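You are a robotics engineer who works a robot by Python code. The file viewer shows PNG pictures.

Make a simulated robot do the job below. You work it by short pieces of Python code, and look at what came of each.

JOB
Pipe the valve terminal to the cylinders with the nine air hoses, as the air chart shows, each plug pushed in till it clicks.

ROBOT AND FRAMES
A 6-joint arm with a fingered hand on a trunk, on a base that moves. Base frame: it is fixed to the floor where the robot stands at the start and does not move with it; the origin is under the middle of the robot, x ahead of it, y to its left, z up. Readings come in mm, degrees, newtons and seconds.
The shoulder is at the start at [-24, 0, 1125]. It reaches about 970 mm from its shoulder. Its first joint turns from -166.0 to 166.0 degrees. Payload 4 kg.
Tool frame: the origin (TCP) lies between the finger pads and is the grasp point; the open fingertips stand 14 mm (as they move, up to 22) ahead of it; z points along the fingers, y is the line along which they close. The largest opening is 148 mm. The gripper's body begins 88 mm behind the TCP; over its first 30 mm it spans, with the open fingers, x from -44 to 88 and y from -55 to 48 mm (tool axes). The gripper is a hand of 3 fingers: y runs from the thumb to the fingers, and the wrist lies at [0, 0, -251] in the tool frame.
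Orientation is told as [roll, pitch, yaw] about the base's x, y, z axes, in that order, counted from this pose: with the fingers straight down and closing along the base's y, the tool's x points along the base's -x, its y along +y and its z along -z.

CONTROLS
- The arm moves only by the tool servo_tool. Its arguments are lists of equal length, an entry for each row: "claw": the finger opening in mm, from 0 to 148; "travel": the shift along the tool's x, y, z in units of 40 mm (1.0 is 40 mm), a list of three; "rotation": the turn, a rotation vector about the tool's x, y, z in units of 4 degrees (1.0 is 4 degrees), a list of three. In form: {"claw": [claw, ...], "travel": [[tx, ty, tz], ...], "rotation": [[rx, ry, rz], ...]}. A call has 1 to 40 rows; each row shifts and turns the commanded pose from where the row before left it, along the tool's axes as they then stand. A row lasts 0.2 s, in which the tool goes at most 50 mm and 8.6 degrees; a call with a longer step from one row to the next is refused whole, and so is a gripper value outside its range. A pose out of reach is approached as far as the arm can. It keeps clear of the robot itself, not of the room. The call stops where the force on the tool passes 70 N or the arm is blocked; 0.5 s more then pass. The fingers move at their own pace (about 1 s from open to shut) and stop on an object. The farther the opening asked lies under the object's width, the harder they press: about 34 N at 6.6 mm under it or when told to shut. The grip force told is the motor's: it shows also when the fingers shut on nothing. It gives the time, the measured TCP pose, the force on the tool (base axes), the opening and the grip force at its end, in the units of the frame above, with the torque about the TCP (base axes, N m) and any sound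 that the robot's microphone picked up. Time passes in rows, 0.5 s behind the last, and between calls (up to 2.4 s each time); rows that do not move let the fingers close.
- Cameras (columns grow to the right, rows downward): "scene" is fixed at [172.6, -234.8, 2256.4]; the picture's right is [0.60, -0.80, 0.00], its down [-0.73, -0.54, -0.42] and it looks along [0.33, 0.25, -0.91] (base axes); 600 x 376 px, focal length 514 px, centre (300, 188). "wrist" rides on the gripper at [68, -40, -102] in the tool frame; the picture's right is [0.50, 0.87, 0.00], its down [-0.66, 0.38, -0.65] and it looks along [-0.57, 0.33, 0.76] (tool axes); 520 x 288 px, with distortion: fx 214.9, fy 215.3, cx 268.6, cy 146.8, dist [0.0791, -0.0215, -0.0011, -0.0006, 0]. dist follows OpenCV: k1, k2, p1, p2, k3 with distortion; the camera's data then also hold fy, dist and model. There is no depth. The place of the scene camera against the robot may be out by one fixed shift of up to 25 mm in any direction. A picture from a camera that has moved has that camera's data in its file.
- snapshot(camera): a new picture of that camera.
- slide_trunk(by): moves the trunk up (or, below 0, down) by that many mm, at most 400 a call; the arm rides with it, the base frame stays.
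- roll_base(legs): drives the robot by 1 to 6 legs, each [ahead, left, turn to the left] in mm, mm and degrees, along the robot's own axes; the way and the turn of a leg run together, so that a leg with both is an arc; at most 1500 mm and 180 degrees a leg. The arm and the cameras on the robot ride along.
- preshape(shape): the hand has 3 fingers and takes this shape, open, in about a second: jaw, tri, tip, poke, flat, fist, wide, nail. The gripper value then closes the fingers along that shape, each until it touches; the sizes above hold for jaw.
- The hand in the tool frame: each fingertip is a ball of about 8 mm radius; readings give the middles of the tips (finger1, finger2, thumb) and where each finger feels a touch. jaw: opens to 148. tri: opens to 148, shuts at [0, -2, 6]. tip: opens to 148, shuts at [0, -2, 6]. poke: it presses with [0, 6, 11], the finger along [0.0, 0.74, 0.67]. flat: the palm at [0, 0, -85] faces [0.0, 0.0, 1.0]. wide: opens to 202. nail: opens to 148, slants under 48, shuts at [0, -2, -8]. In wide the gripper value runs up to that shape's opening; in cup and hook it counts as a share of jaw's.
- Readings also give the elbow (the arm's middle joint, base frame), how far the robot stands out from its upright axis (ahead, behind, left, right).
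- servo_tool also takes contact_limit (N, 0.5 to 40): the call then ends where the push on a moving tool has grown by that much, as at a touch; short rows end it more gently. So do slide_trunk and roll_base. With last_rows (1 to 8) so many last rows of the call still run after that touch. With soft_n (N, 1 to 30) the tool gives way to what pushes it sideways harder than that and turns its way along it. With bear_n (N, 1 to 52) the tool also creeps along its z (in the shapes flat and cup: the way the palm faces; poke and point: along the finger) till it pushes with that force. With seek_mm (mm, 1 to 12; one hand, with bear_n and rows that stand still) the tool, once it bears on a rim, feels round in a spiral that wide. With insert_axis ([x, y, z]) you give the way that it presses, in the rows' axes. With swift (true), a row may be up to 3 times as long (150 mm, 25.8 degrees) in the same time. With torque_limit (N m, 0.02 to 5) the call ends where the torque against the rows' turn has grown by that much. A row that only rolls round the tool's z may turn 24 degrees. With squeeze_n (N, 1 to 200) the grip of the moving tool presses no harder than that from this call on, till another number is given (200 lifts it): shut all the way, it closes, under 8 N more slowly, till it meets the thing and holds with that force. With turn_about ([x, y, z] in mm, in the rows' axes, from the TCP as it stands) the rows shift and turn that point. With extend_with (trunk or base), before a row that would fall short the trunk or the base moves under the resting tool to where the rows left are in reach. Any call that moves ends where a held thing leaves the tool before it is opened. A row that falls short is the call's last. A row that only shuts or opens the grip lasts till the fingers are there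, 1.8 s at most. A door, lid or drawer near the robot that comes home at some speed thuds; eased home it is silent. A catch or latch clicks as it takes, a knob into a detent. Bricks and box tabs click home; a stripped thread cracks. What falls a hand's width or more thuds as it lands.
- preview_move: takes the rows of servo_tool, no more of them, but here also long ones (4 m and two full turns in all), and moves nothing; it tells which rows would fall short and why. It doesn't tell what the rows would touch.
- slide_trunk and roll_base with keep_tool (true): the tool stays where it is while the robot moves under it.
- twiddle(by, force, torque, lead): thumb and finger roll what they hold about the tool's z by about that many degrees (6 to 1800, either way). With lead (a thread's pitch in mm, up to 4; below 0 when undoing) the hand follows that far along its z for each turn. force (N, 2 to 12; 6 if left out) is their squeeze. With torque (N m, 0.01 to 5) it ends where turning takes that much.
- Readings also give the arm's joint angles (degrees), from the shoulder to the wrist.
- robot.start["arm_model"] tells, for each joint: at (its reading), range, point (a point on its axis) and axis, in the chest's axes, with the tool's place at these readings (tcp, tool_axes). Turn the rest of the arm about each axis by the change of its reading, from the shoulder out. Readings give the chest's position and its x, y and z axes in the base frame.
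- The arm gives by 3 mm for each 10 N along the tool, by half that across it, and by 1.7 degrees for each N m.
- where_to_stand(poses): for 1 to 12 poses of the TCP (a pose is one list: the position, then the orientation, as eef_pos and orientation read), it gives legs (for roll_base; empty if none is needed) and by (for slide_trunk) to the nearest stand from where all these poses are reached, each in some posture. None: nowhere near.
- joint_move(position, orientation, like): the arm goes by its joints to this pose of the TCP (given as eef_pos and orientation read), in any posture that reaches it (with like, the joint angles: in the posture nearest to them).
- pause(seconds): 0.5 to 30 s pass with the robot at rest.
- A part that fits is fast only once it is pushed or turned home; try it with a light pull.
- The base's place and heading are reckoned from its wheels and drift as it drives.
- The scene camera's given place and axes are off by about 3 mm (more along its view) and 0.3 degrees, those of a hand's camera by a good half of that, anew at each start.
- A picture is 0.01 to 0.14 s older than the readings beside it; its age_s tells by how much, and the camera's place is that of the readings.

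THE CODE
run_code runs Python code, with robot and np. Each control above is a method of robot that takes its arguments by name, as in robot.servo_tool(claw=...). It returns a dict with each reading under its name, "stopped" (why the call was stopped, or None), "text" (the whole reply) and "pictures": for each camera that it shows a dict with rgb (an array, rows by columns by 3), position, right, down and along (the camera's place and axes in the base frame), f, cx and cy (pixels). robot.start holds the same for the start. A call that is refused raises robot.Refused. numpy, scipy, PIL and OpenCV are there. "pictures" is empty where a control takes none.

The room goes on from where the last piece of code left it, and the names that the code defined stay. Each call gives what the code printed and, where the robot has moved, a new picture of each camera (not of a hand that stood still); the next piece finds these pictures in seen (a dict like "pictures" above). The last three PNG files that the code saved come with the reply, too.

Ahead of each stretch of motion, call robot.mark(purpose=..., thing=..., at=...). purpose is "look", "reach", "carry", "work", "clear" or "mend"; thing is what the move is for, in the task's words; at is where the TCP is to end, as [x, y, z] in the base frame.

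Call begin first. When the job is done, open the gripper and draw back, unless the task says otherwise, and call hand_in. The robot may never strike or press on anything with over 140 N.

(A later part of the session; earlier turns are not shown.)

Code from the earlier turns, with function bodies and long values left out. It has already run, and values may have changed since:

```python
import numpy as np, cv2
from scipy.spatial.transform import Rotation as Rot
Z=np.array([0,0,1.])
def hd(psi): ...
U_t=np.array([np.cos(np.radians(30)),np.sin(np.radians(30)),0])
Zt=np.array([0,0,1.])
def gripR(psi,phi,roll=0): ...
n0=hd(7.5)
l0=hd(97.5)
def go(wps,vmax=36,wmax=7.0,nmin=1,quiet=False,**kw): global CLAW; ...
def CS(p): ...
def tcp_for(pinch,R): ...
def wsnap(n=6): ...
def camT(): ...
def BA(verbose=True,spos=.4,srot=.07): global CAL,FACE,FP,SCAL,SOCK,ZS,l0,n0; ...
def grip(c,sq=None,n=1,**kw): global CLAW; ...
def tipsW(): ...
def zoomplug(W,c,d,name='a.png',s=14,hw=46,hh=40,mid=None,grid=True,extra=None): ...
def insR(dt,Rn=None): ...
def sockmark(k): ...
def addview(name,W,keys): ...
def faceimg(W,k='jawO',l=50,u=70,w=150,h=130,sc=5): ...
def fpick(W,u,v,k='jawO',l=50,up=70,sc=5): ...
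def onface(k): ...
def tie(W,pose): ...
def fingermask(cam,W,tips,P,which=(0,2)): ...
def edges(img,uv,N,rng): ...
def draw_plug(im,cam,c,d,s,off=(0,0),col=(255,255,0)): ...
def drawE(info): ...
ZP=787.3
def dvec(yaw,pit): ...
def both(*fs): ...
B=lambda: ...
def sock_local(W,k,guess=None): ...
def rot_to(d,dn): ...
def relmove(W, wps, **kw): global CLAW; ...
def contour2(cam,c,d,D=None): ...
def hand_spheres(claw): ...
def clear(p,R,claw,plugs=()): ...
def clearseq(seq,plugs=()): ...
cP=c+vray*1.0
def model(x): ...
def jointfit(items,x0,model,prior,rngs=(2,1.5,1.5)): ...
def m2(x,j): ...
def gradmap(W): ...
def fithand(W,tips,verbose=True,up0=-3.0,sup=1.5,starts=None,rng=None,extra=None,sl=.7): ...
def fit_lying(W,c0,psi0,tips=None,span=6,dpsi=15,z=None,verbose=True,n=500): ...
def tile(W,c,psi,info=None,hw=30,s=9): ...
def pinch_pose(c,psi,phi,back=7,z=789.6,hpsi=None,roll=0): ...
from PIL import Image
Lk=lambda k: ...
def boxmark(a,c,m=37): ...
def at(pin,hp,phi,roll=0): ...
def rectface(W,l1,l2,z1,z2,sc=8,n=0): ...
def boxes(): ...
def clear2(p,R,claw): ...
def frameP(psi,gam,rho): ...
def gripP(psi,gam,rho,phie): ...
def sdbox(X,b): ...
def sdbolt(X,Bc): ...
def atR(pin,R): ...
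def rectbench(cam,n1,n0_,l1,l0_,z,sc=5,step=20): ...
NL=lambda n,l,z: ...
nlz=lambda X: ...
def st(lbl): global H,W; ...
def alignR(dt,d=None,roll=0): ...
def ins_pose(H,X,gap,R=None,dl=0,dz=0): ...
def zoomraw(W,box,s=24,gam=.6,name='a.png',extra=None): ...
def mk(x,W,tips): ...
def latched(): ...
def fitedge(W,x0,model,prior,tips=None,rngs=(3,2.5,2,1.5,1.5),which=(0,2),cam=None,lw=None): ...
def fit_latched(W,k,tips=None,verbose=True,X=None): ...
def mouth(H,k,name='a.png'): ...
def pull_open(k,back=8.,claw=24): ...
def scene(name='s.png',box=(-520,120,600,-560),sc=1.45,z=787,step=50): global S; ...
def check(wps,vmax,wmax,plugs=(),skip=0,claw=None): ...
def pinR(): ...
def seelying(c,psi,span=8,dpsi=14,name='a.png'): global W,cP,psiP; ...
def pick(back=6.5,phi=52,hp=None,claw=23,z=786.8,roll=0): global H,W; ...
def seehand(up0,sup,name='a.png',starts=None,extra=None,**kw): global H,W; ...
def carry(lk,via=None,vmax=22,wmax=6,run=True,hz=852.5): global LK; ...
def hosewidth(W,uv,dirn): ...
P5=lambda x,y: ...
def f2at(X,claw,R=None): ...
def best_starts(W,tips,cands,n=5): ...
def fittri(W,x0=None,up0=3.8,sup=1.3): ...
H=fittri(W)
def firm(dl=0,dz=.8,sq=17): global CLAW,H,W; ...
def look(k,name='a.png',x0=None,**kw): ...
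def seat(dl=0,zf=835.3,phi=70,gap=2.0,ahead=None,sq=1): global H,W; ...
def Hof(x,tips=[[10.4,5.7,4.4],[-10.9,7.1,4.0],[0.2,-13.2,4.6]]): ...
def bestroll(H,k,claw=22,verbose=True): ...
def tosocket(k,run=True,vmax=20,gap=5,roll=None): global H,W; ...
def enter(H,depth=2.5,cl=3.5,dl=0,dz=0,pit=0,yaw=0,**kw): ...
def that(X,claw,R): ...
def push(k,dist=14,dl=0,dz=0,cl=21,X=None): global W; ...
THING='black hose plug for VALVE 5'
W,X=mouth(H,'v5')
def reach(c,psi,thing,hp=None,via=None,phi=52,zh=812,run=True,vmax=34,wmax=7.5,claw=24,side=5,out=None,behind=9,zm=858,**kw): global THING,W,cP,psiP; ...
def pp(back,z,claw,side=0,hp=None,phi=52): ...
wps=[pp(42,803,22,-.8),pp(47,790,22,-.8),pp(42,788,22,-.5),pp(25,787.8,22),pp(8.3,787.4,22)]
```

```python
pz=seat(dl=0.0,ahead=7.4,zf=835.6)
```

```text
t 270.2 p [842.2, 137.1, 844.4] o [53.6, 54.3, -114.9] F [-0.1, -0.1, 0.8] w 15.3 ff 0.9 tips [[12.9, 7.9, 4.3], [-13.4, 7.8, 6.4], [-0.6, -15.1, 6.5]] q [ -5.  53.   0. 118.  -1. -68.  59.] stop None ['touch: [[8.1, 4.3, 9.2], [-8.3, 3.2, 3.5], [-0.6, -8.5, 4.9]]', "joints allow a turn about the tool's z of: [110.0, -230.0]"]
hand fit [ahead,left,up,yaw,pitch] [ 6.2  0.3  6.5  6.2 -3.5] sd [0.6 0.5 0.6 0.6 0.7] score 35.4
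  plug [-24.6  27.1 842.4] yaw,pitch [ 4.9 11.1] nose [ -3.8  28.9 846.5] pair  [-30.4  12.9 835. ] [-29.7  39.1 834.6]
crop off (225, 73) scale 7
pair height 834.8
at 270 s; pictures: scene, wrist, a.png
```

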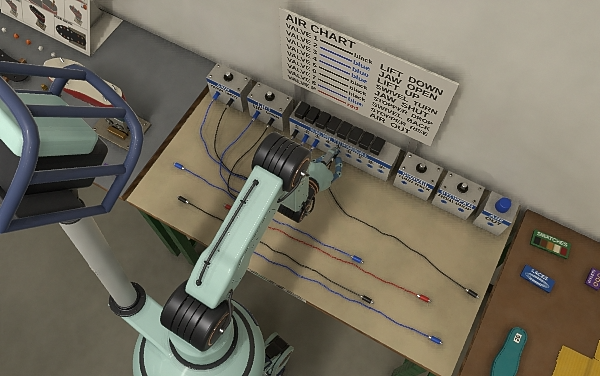

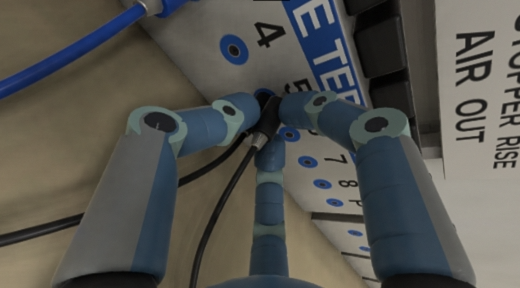

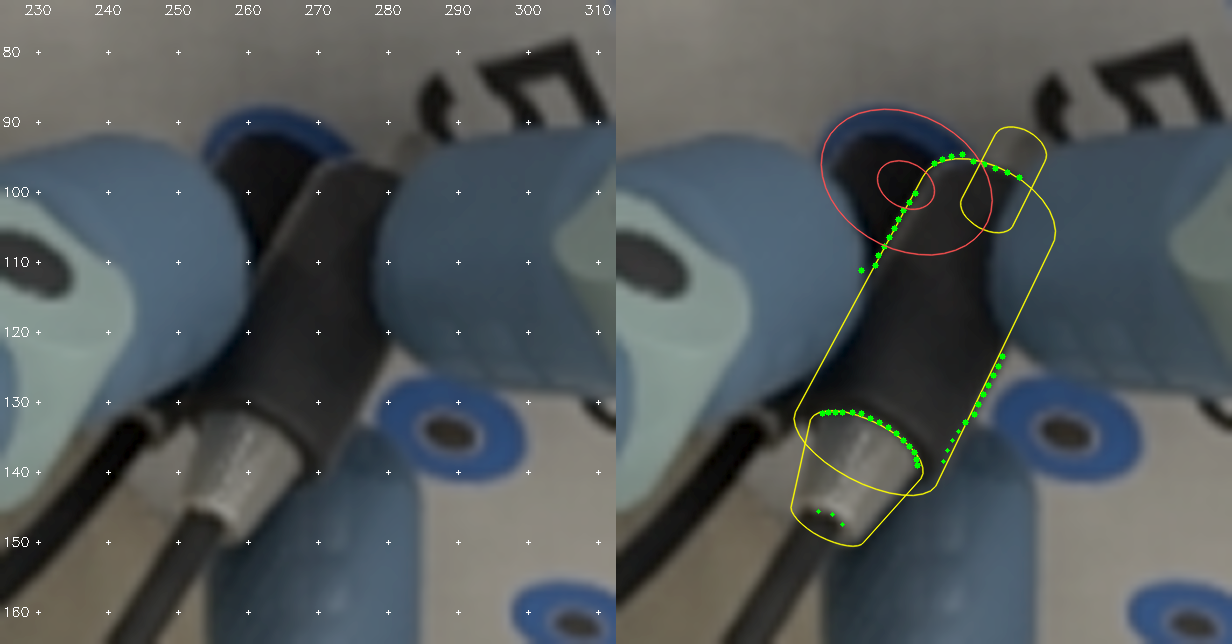

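```python
firm(dz=1.2); tosocket('v6',run=False,vmax=12)
```

```text
t 270.9 p [842.1, 137.1, 844.2] o [53.6, 54.4, -115.0] F [0.0, -0.5, 1.5] w 15.2 ff 12.1 tips [[11.3, 5.9, 3.2], [-9.9, 7.3, 3.9], [-0.1, -13.2, 5.5]] q [ -5.  53.   0. 118.  -1. -68.  59.] stop None ['touch: [[6.7, 4.4, 7.8], [-6.0, 4.1, 2.9], [-1.3, -7.7, 4.1]]', "joints allow a turn about the tool's z of: [110.0, -230.0]"]
hand fit [ahead,left,up,yaw,pitch] [  5.9  -0.2   4.1   5.4 -12. ] sd [0.6 0.5 0.5 0.6 0.6] score 29.2
crop off (225, 74) scale 7
roll -20 plug room 4.5 table 17.8 box -0.7
path rows 7 ikerr 0.0 j5max -68 dq 5 q end [ -7.  55. 116.  12. -70.  38.] box (14.9, 'f10', 5) table (20.1, 'th3', 5) plugs (1.2, 'th1', 1) OK
at 271 s; pictures: scene, wrist, b.png
```

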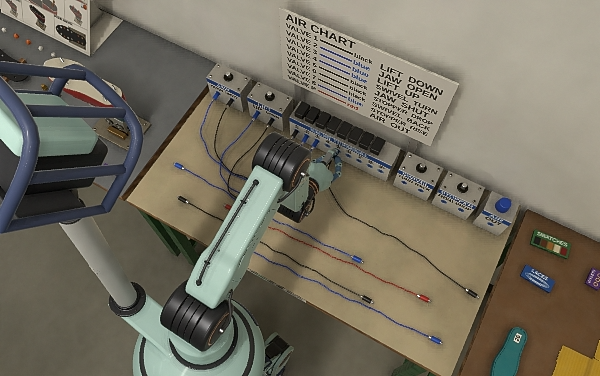

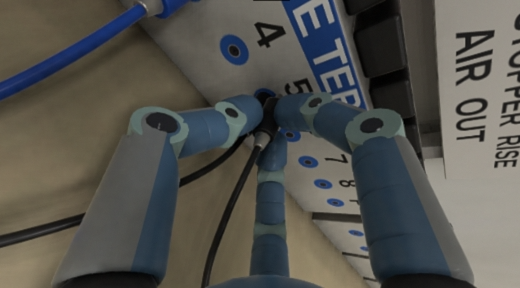

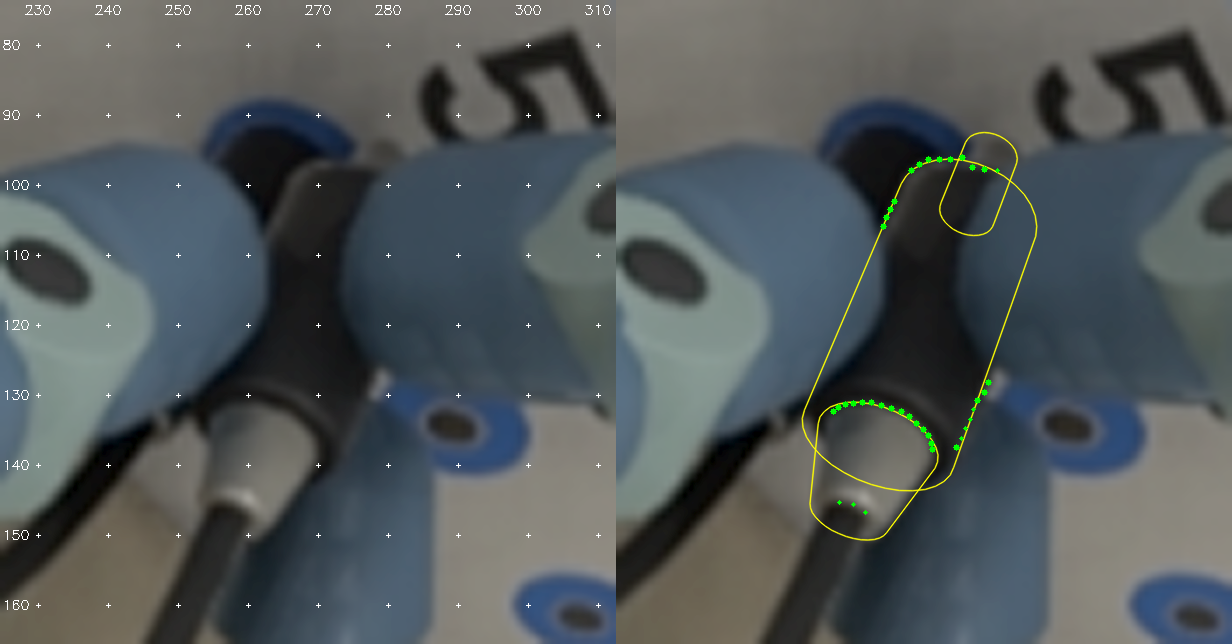

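```python
def tosocket(k,run=True,vmax=20,gap=5.5,roll=None,up=14):
    global H,W
    roll=bestroll(H,k) if roll is None else roll
    p,R=W['pose']; Pf,Rf=ins_pose(H,SOCK[k],gap,alignR(H['dt'],roll=roll)); dlt=(Pf-p)@l0; s=np.sign(dlt)
    top=max(p[2]+up,Pf[2]+22)
    Rm=(Rot.from_rotvec(Rot.from_matrix(Rf@R.T).as_rotvec()*.55)).as_matrix()@R
    a=p-n0*4; a[2]=p[2]+up-2; b=Pf-l0*s*min(12,abs(dlt)*.25)-n0*3; b[2]=top-2
    wps=[(a,R),(b,Rm),(Pf+Z*5-n0*1,Rf),(Pf,Rf)]
    ok=check(wps,vmax,6,latched(),skip=1,claw=12)
    if not(ok and run): return ok
    robot.mark(purpose='carry',thing=THING,at=[float(x) for x in Pf])
    go(wps,vmax=vmax,wmax=6); H=look(k,x0=H['x']); W=H['W']; return True
tosocket('v6',vmax=12)
```

```text
roll -20 plug room 4.5 table 17.8 box -0.7
path rows 8 ikerr 0.0 j5max -68 dq 5 q end [ -7.  55. 117.  12. -70.  38.] box (15.2, 'f10', 6) table (19.9, 'th3', 6) plugs (2.6, 'th0', 1) OK
t 272.8 p [846.4, 103.5, 831.4] o [65.0, 36.1, -110.9] F [-0.5, 0.1, -0.6] w 15.4 ff 12.0 tips [[11.3, 5.9, 3.2], [-9.9, 7.3, 3.9], [-0.1, -13.2, 5.5]] q [ -7.  55.   0. 116.  13. -69.  38.] stop None ['touch: [[7.1, 3.3, 5.6], [-6.2, 3.5, 3.2], [-1.1, -8.1, 3.5]]', "joints allow a turn about the tool's z of: [130.0, -210.0]"]
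  err [ 1.   1.4 -1.4] [0.1 0.2 0. ] rows 8
hand fit [ahead,left,up,yaw,pitch] [  5.4  -0.2   4.4   2.7 -13.5] sd [0.7 0.5 0.5 0.5 0.5] score 29.0
crop off (234, 70) scale 9
socket local off [ 0.2  0.9 -0.7] 30 | nose - socket [-4.9 -0.9 -0.3] yaw,pitch [-3.  -0.7]
at 273 s; pictures: scene, wrist, a.png
```

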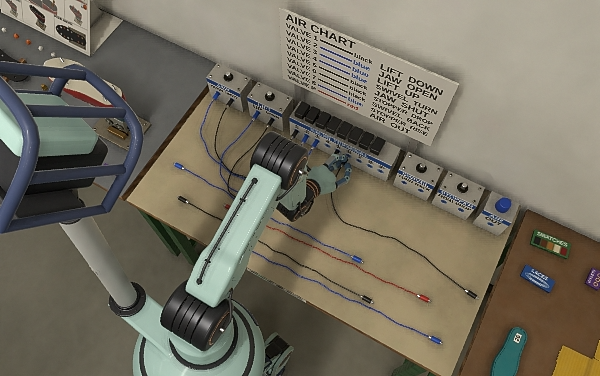

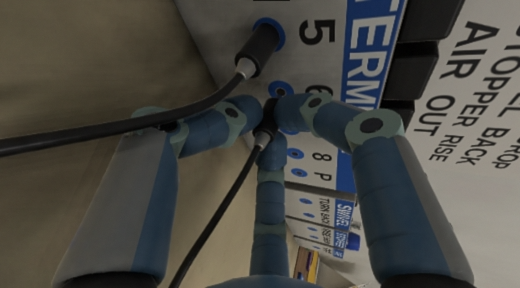

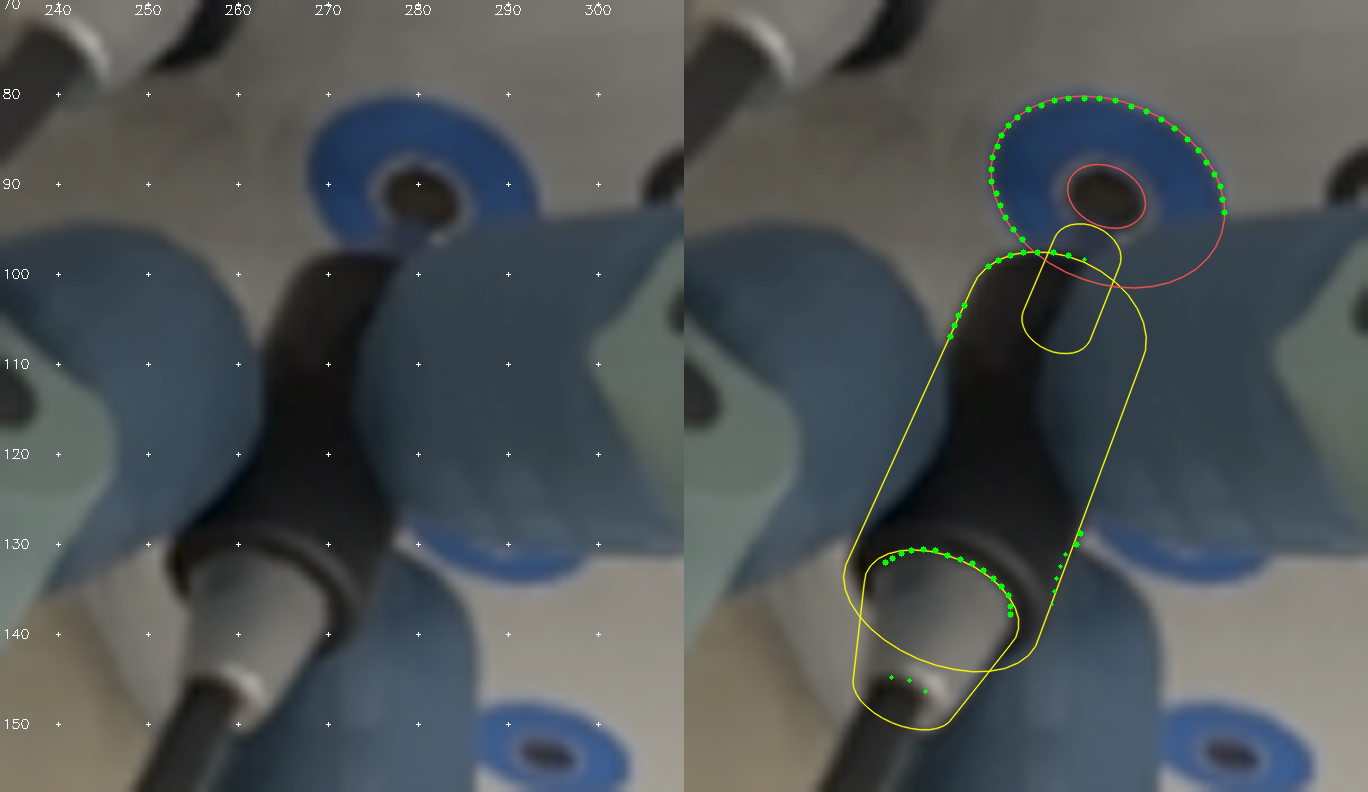

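```python
enter(H,pit=1.5,yaw=-.5); W,X=mouth(H,'v6')
```

```text
t 274.3 p [852.2, 103.5, 832.0] o [67.9, 36.8, -106.6] F [-2.7, 0.6, 0.1] w 14.8 ff 16.9 tips [[10.8, 5.2, 3.6], [-10.2, 6.8, 4.1], [-0.1, -13.2, 5.5]] q [ -6.  57.   0. 115.   8. -72.  38.] stop None ['touch: [[5.7, 2.7, 5.4], [-5.9, 4.6, 3.2], [-0.9, -7.9, 3.8]]', "joints allow a turn about the tool's z of: [130.0, -210.0]"]
nose-socket (grip assumed unchanged) [1.  0.2 0.6] 21
at 274 s; pictures: scene, wrist, a.png
```

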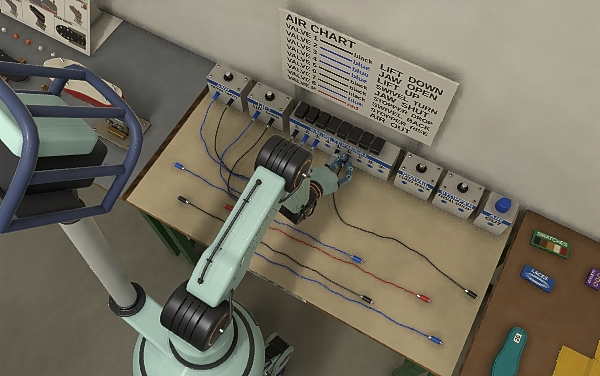

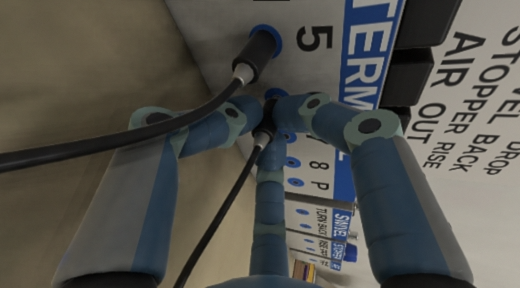

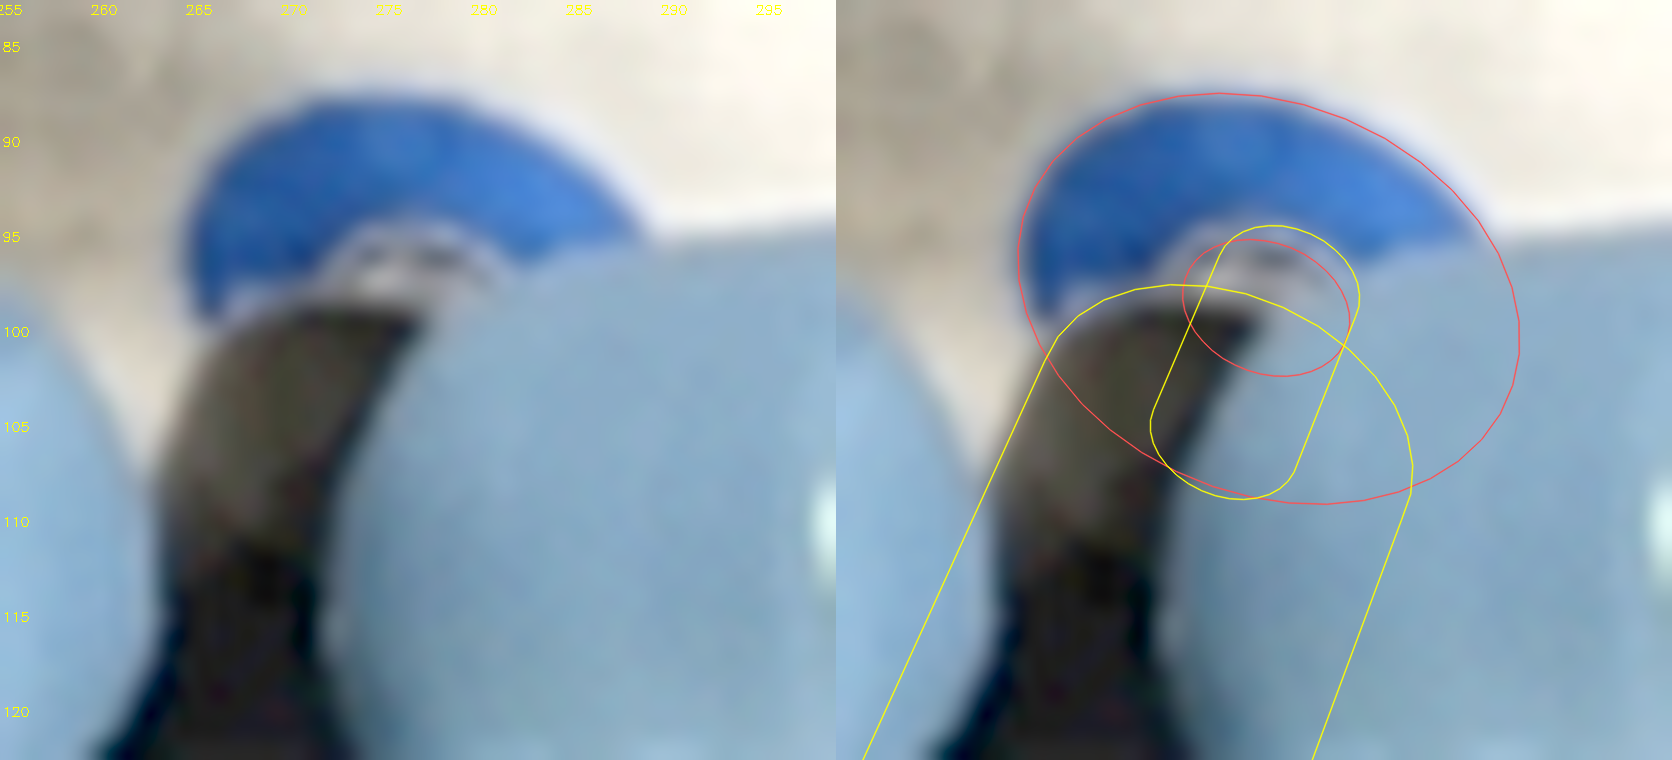

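```python
if push('v6',X=X,dist=13,cl=19): scene()
```

```text
t 275.8 p [860.8, 104.1, 833.5] o [67.7, 36.8, -106.7] F [-16.2, -0.3, 1.2] w 15.7 ff 16.8 tips [[9.7, 5.1, 2.8], [-10.2, 6.8, 4.1], [-0.1, -13.2, 5.5]] q [ -6.  57.   0. 113.   8. -70.  38.] stop None ['touch: [[6.3, 3.1, 7.1], [-7.3, 3.6, 3.0], [-1.1, -7.9, 4.0]]', "joints allow a turn about the tool's z of: [130.0, -210.0]", 'heard: snap']
advanced [ 8.6 -0.5  1.5] snap True
t 277.2 p [859.9, 104.0, 832.1] o [68.0, 36.9, -106.5] F [5.9, 0.6, 0.6] w 14.1 ff 17.3 tips [[10.1, 5.7, 3.4], [-10.0, 7.9, 4.5], [-0.1, -13.2, 5.5]] q [ -6.  57.   0. 114.   8. -71.  38.] stop None ['touch: [[5.5, 2.6, 5.8], [-5.9, 4.5, 4.7], [-1.3, -7.9, 5.8]]', "joints allow a turn about the tool's z of: [130.0, -210.0]"]
pull 5.9 N, moved -0.9
t 278.7 p [859.8, 104.0, 832.0] o [67.9, 36.9, -106.6] F [0.3, -0.3, 0.3] w 22.8 ff 0.1 tips [[17.6, 10.3, 5.5], [-17.6, 9.8, 6.3], [0.7, -19.8, 6.2]] q [ -6.  57.   0. 114.   8. -71.  38.] stop None ['mean force: [0.43, 0.19, 0.38]', "joints allow a turn about the tool's z of: [130.0, -210.0]"]
at 279 s; pictures: scene, wrist, s.png
```

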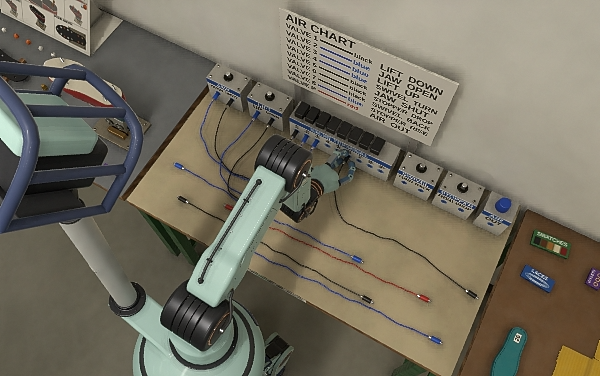

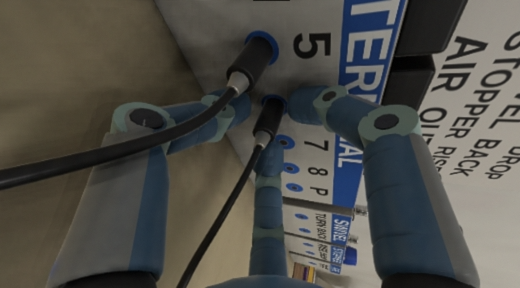

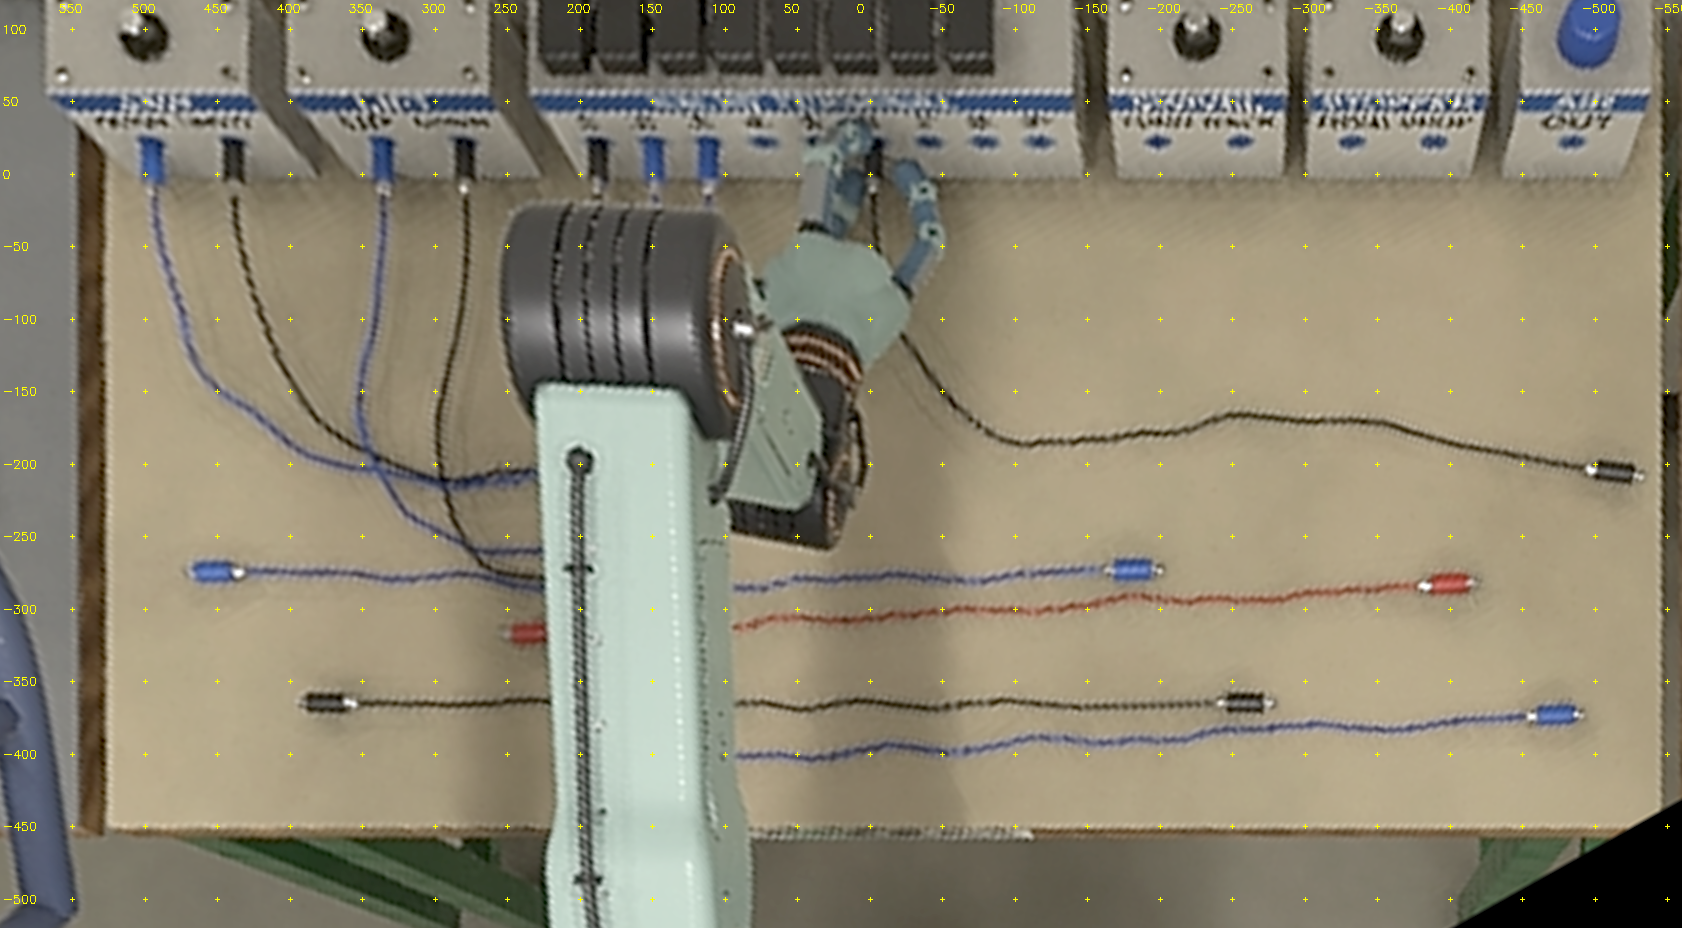

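```python
kw=dict(out=[(-17,0,5),(-30,-4,44)],via=[atR(NL(-170,250,872),gripR(62,56))+(24,)],vmax=38)
if reach(NL(-274,454,ZP),96,'blue hose plug for VALVE 4',run=False,**kw): reach(NL(-274,454,ZP),96,'blue hose plug for VALVE 4',**kw); scene()
```

```text
path rows 18 ikerr 0.0 j5max -44 dq 10 q end [-35.  49. 115. -68. -44.  69.] box (17.9, 'f10', 0) table (20.1, 'th0', 17) plugs (2.0, 'th0', 0) OK
path rows 18 ikerr 0.0 j5max -44 dq 10 q end [-35.  49. 115. -68. -44.  69.] box (17.9, 'f10', 0) table (20.1, 'th0', 17) plugs (2.0, 'th0', 0) OK
t 282.9 p [539.4, 520.2, 822.9] o [32.9, 43.1, -40.6] F [0.1, 0.4, -0.1] w 23.4 ff 0.0 tips [[17.6, 10.3, 5.5], [-17.6, 9.8, 6.3], [0.7, -19.8, 6.2]] q [-35.  48.   0. 116. -67. -44.  68.] stop None ["joints allow a turn about the tool's z of: [100.0, -240.0]"]
  err [-4.  -0.   2.1] [ 0.2 -0.1  0. ] rows 18
lying [547.6 527.7  98.7] sd [0.1 0.1 0.4] score 51.2 from face 274.7
nlz [-274.7  452.1  787.3] diff to guess [-0.7 -1.9  0. ] 2.7
at 283 s; pictures: scene, wrist, a.png, s.png
```

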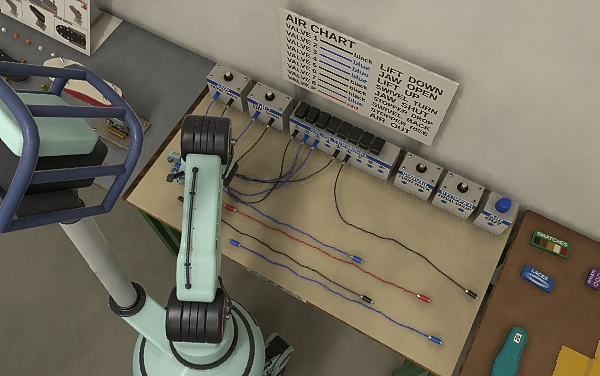

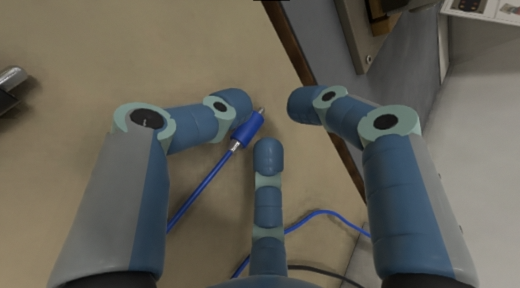

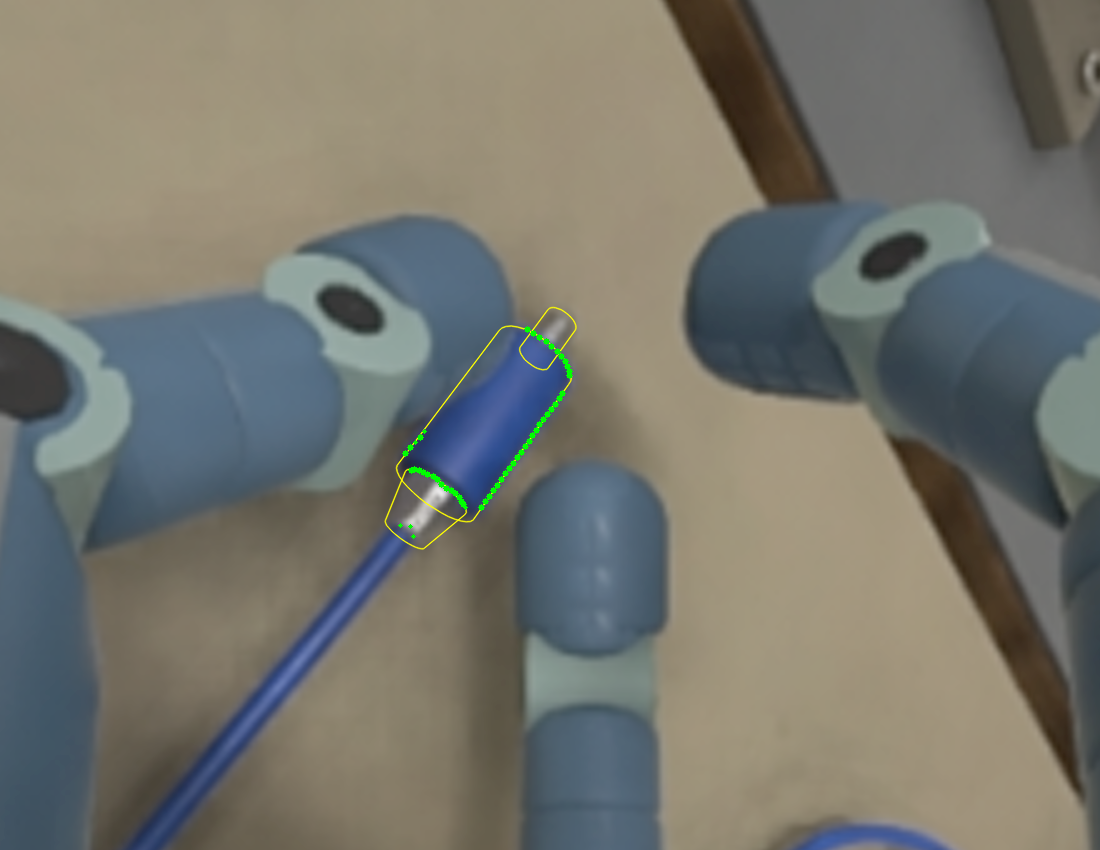

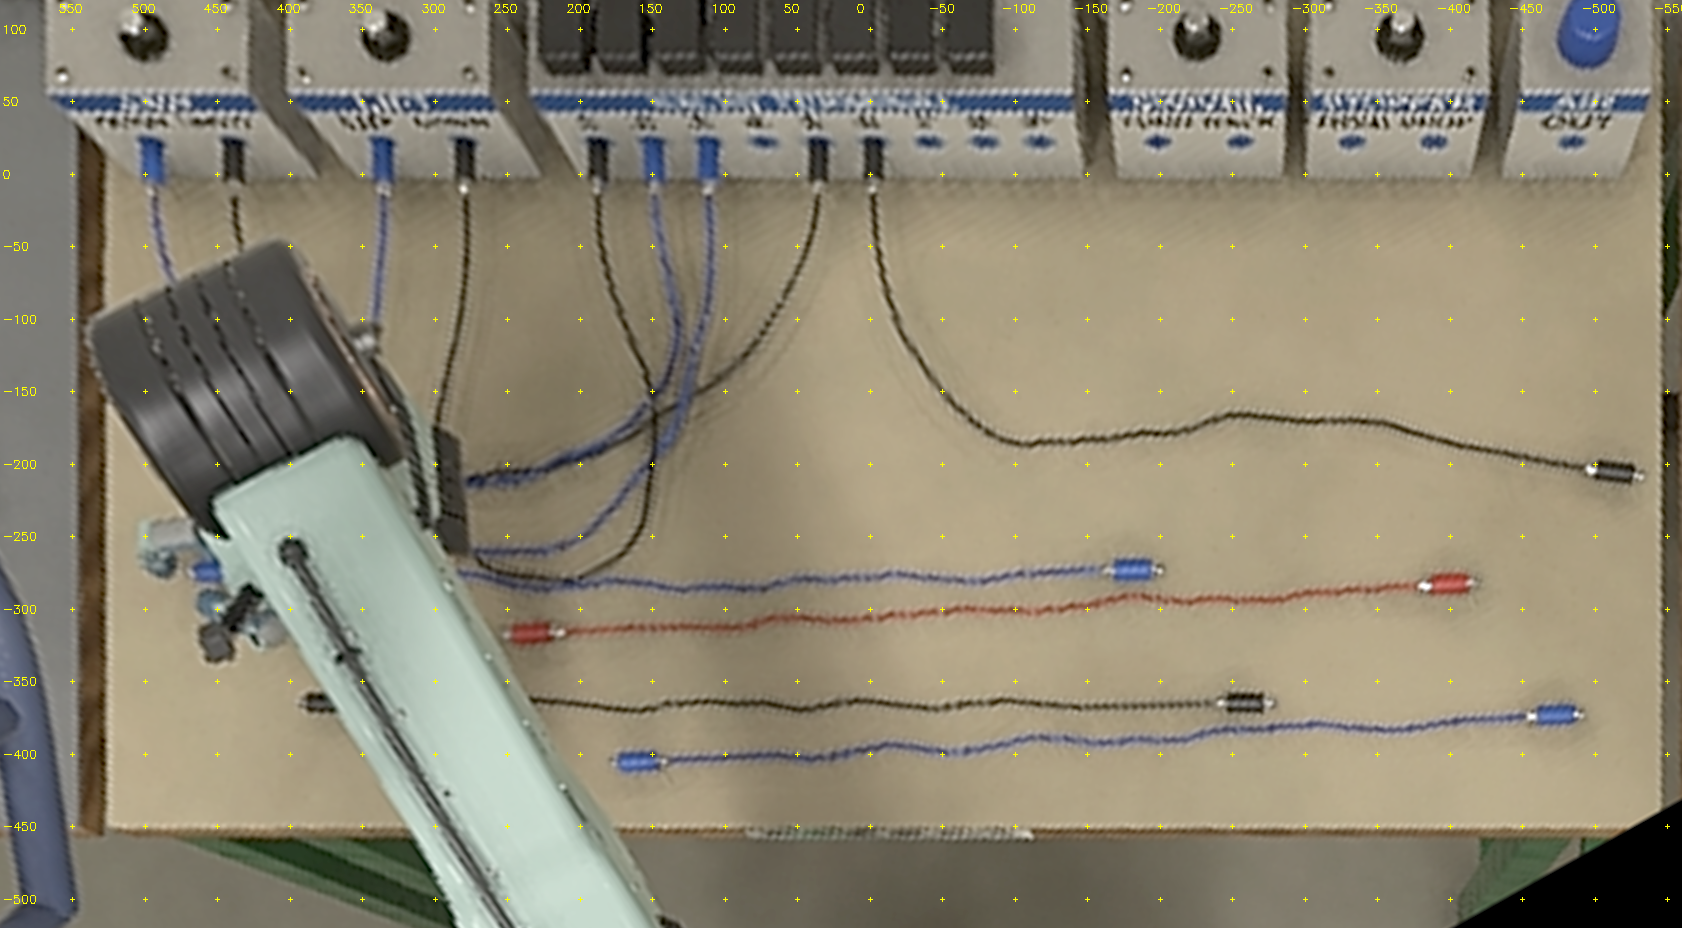

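```python
def pick(back=8,phi=52,hp=None,claw=23,z=786.6,roll=0):
    global W,H
    P,Rg=pinch_pose(cP,psiP,phi,back=back,z=z,hpsi=hp,roll=roll)
    c=clear(P+Z*2,Rg,claw,latched()); print('box',c['box'],'plugs',min(v for k,v in c.items() if k[0]=='p'))
    robot.mark(purpose='reach',thing=THING,at=[float(x) for x in P])
    relmove(W,[(P+Z*14,Rg,claw),(P,Rg,claw)],vmax=8,wmax=4)
    grip(14,4)
    seehand(-2.4,1.2)
pick(back=8.3)
```

```text
box (np.float64(215.7), 'wrist') plugs (np.float64(185.7), 'f23')
t 284.6 p [548.8, 520.5, 799.1] o [32.5, 43.4, -38.4] F [-1.5, -0.2, 6.1] w 23.8 ff 0.1 tips [[18.0, 9.9, 6.6], [-15.6, 10.1, 5.0], [-0.1, -18.4, 4.8]] q [-33.  52.   0. 112. -73. -45.  70.] stop None ['touch: [-, [-24.0, 9.0, 11.5], [-5.3, -19.0, 13.9]]', "joints allow a turn about the tool's z of: [100.0, -240.0]"]
t 285.5 p [548.7, 520.1, 798.4] o [32.7, 43.2, -38.6] F [-1.7, -1.4, 2.3] w 17.0 ff 4.1 tips [[7.9, 4.8, 4.2], [-13.1, 9.4, 4.8], [-0.2, -13.8, 5.7]] q [-33.  53.   0. 111. -72. -45.  70.] stop None ['mean force: [-1.38, -0.45, 4.14]', 'touch: [-, [-10.3, 3.0, 4.5], [-4.0, -12.9, 10.1]]', "joints allow a turn about the tool's z of: [100.0, -240.0]"]
hand fit [ahead,left,up,yaw,pitch] [ 8.4  0.4 -2.5  0.1  2.5] sd [0.5 0.6 0.8 0.8 0.9] score 23.7
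  plug [-273.6  452.3  786.9] yaw,pitch [90.8 -0.3] nose [-273.9  473.6  786.8] pair  [-259.9  444.2  790.2] [-286.4  444.4  789.3]
crop off (220, 74) scale 7
at 286 s; pictures: scene, wrist, a.png
```

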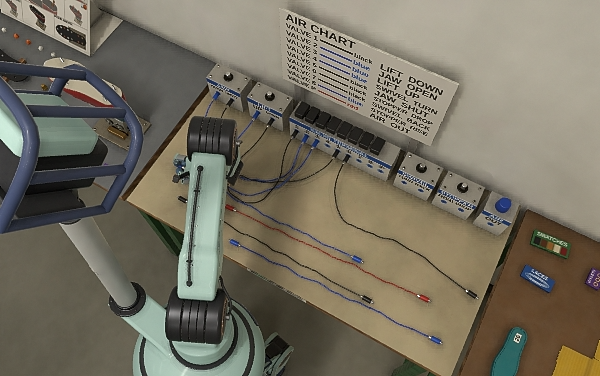

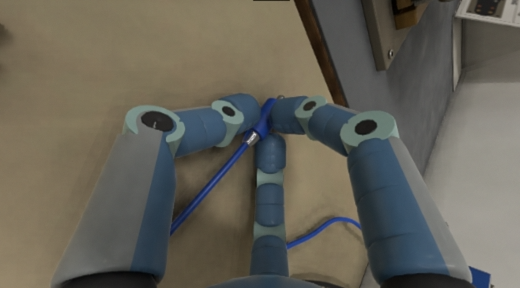

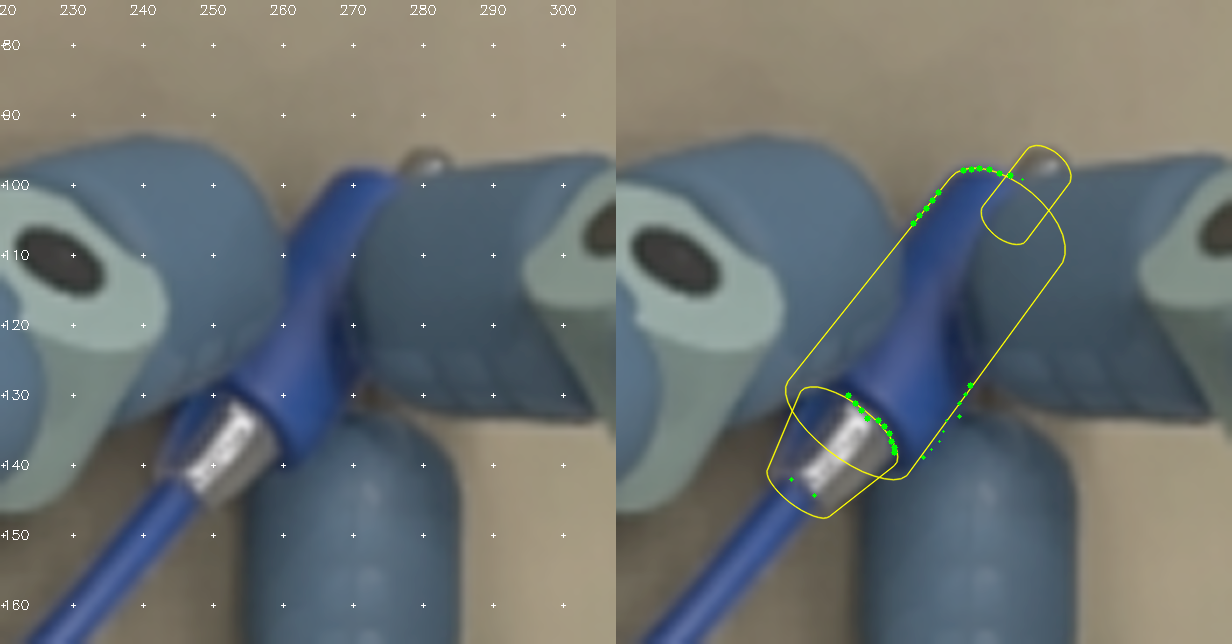

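```python
carry('v3',via=[atR(NL(-240,410,836),gripR(82,53)),atR(NL(-150,305,864),gripR(49,56)),atR(NL(-70,175,866),gripR(20,60))],vmax=22); scene()
```

```text
path rows 23 ikerr 0.0 j5max -44 dq 7 q end [-14.  46. 120.   8. -55.  57.] box (16.3, 'f10', 22) table (11.4, 'f20', 0) plugs (11.1, 'f20', 21) OK
t 290.6 p [830.9, 212.9, 860.7] o [43.6, 49.5, -120.5] F [0.4, -0.7, 0.3] w 16.0 ff 3.4 tips [[8.6, 5.3, 3.8], [-12.9, 7.4, 5.4], [0.2, -15.8, 4.3]] q [-15.  46.   0. 119.   8. -55.  56.] stop None ['touch: [-, [-11.6, 2.3, 5.9], [-3.9, -10.8, 6.5]]', "joints allow a turn about the tool's z of: [110.0, -220.0]"]
  err [ 2.   2.2 -0.5] [-0.4 -0.   0.3] rows 23
hand fit [ahead,left,up,yaw,pitch] [ 8.   0.3 -0.9 -0.4  0.3] sd [0.7 0.7 0.9 0.9 0.9] score 24.3
  plug [-25.3 103.7 851.9] yaw,pitch [0.5 7.2] nose [ -4.2 103.9 854.6] pair  [-33.3  90.1 851.7] [-34.8 116.8 851.8]
crop off (219, 73) scale 7
at 291 s; pictures: scene, wrist, a.png, s.png
```

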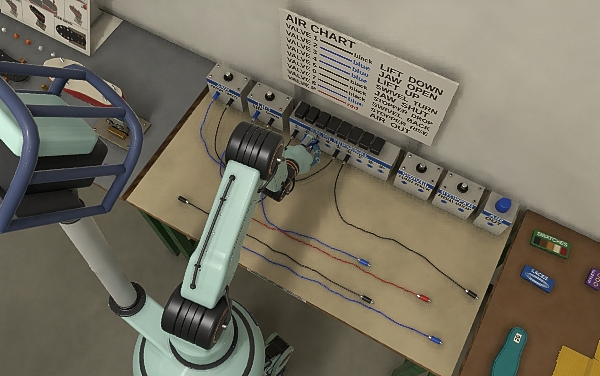

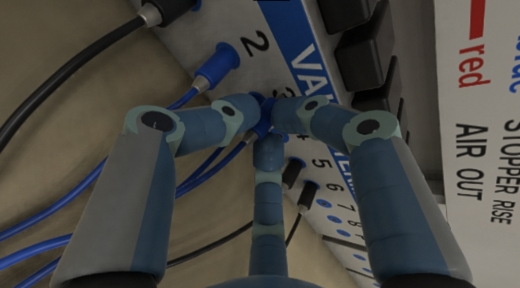

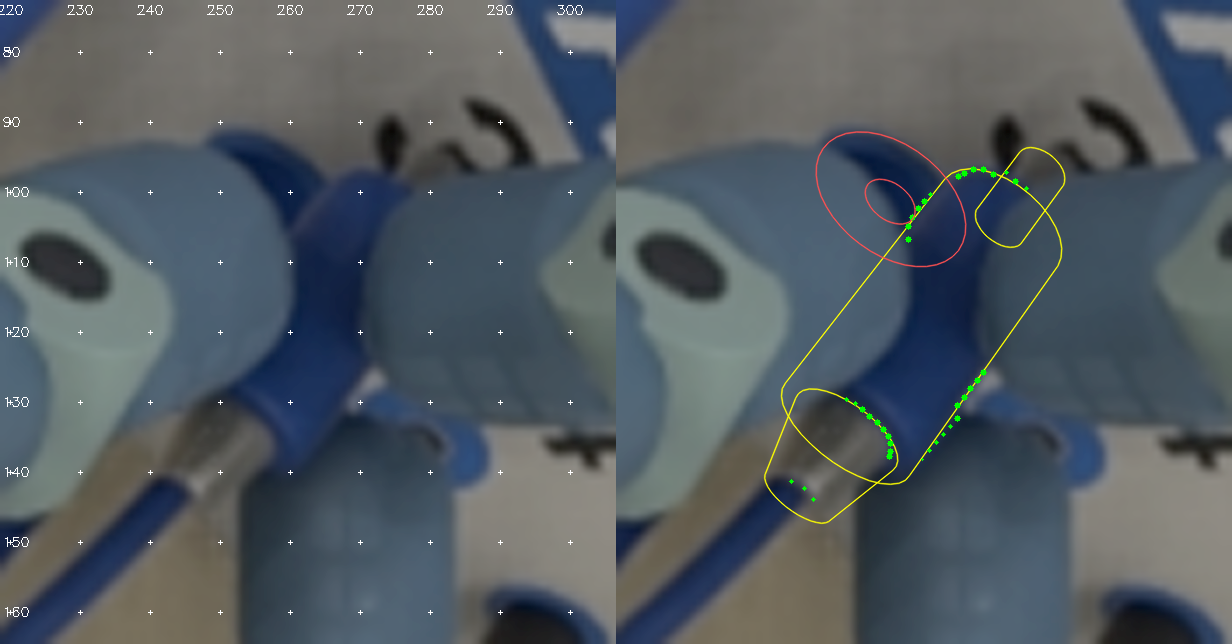

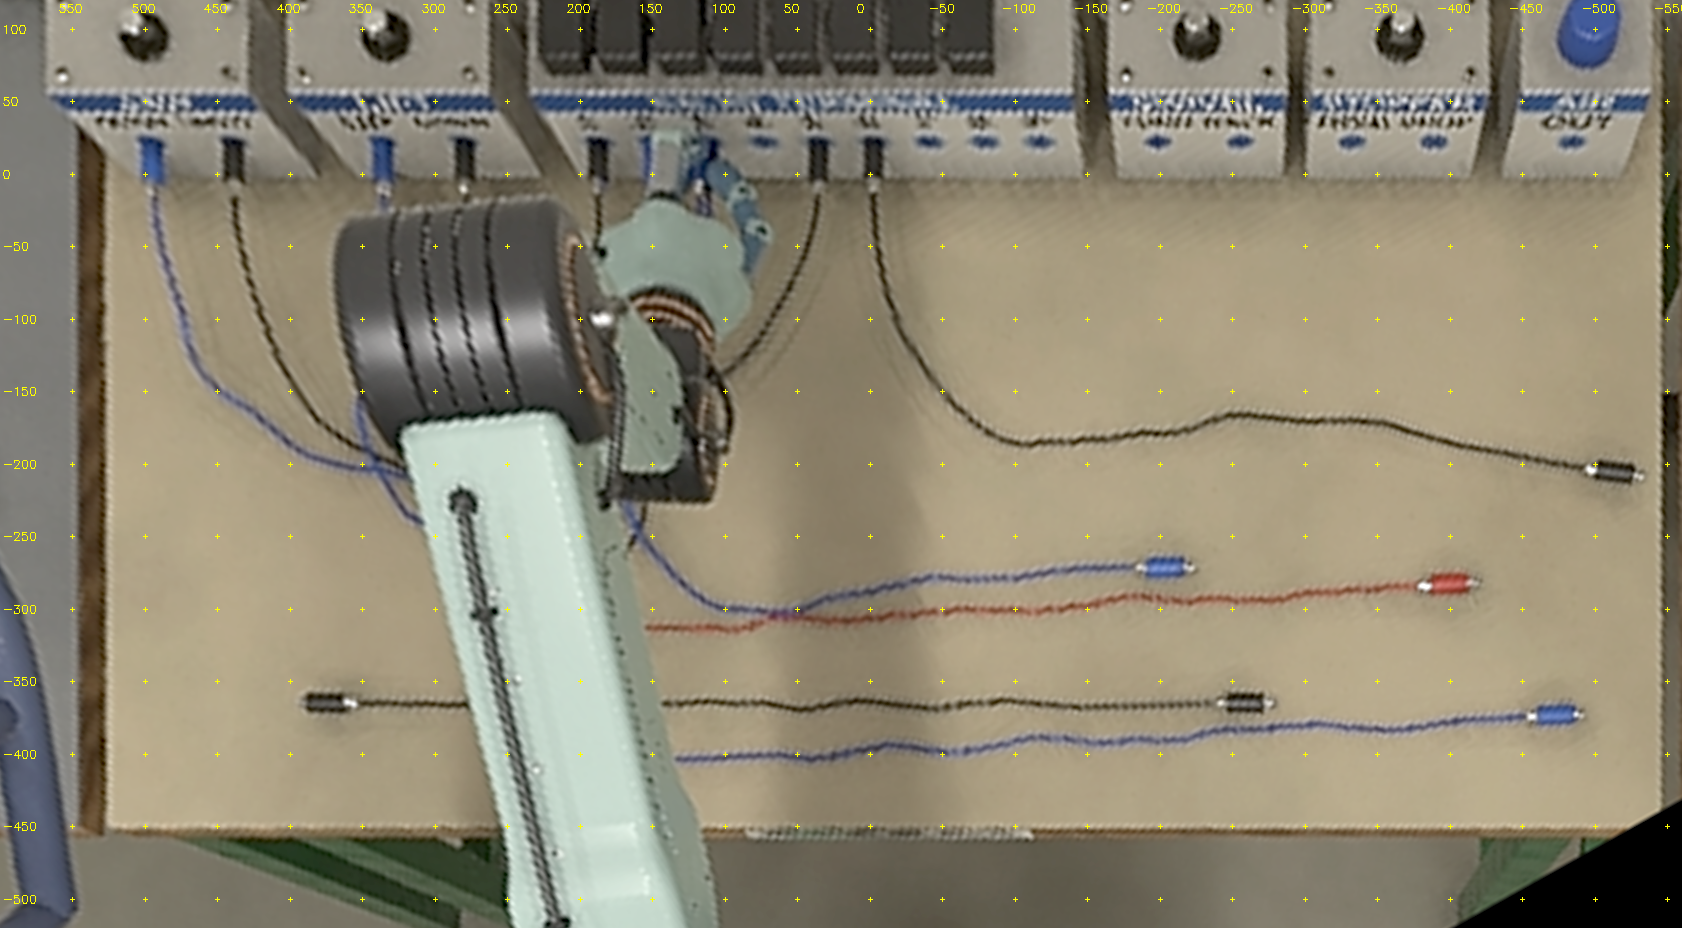

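```python
pz=seat(dl=-0.2,ahead=8,zf=835.8)
```

```text
t 292.3 p [834.1, 211.3, 843.8] o [53.7, 54.6, -113.0] F [0.7, -0.3, 1.6] w 13.9 ff 1.4 tips [[12.5, 7.4, 5.6], [-13.9, 8.5, 6.5], [0.4, -15.1, 6.4]] q [-14.  54.   0. 118.   7. -69.  58.] stop None ['touch: [[7.2, 4.6, 9.0], [-7.9, 4.0, 4.8], [-0.9, -7.9, 3.8]]', "joints allow a turn about the tool's z of: [110.0, -230.0]"]
hand fit [ahead,left,up,yaw,pitch] [ 5.1  1.7  7.8 -4.8 -9.6] sd [0.9 0.6 0.8 0.7 0.7] score 26.5
  plug [-24.6 102.2 842.5] yaw,pitch [-4.4  5.2] nose [ -3.4 100.6 844.5] pair  [-28.2  86.8 834.2] [-28.3 114.4 834.9]
crop off (226, 73) scale 7
pair height 834.5
at 292 s; pictures: scene, wrist, a.png
```

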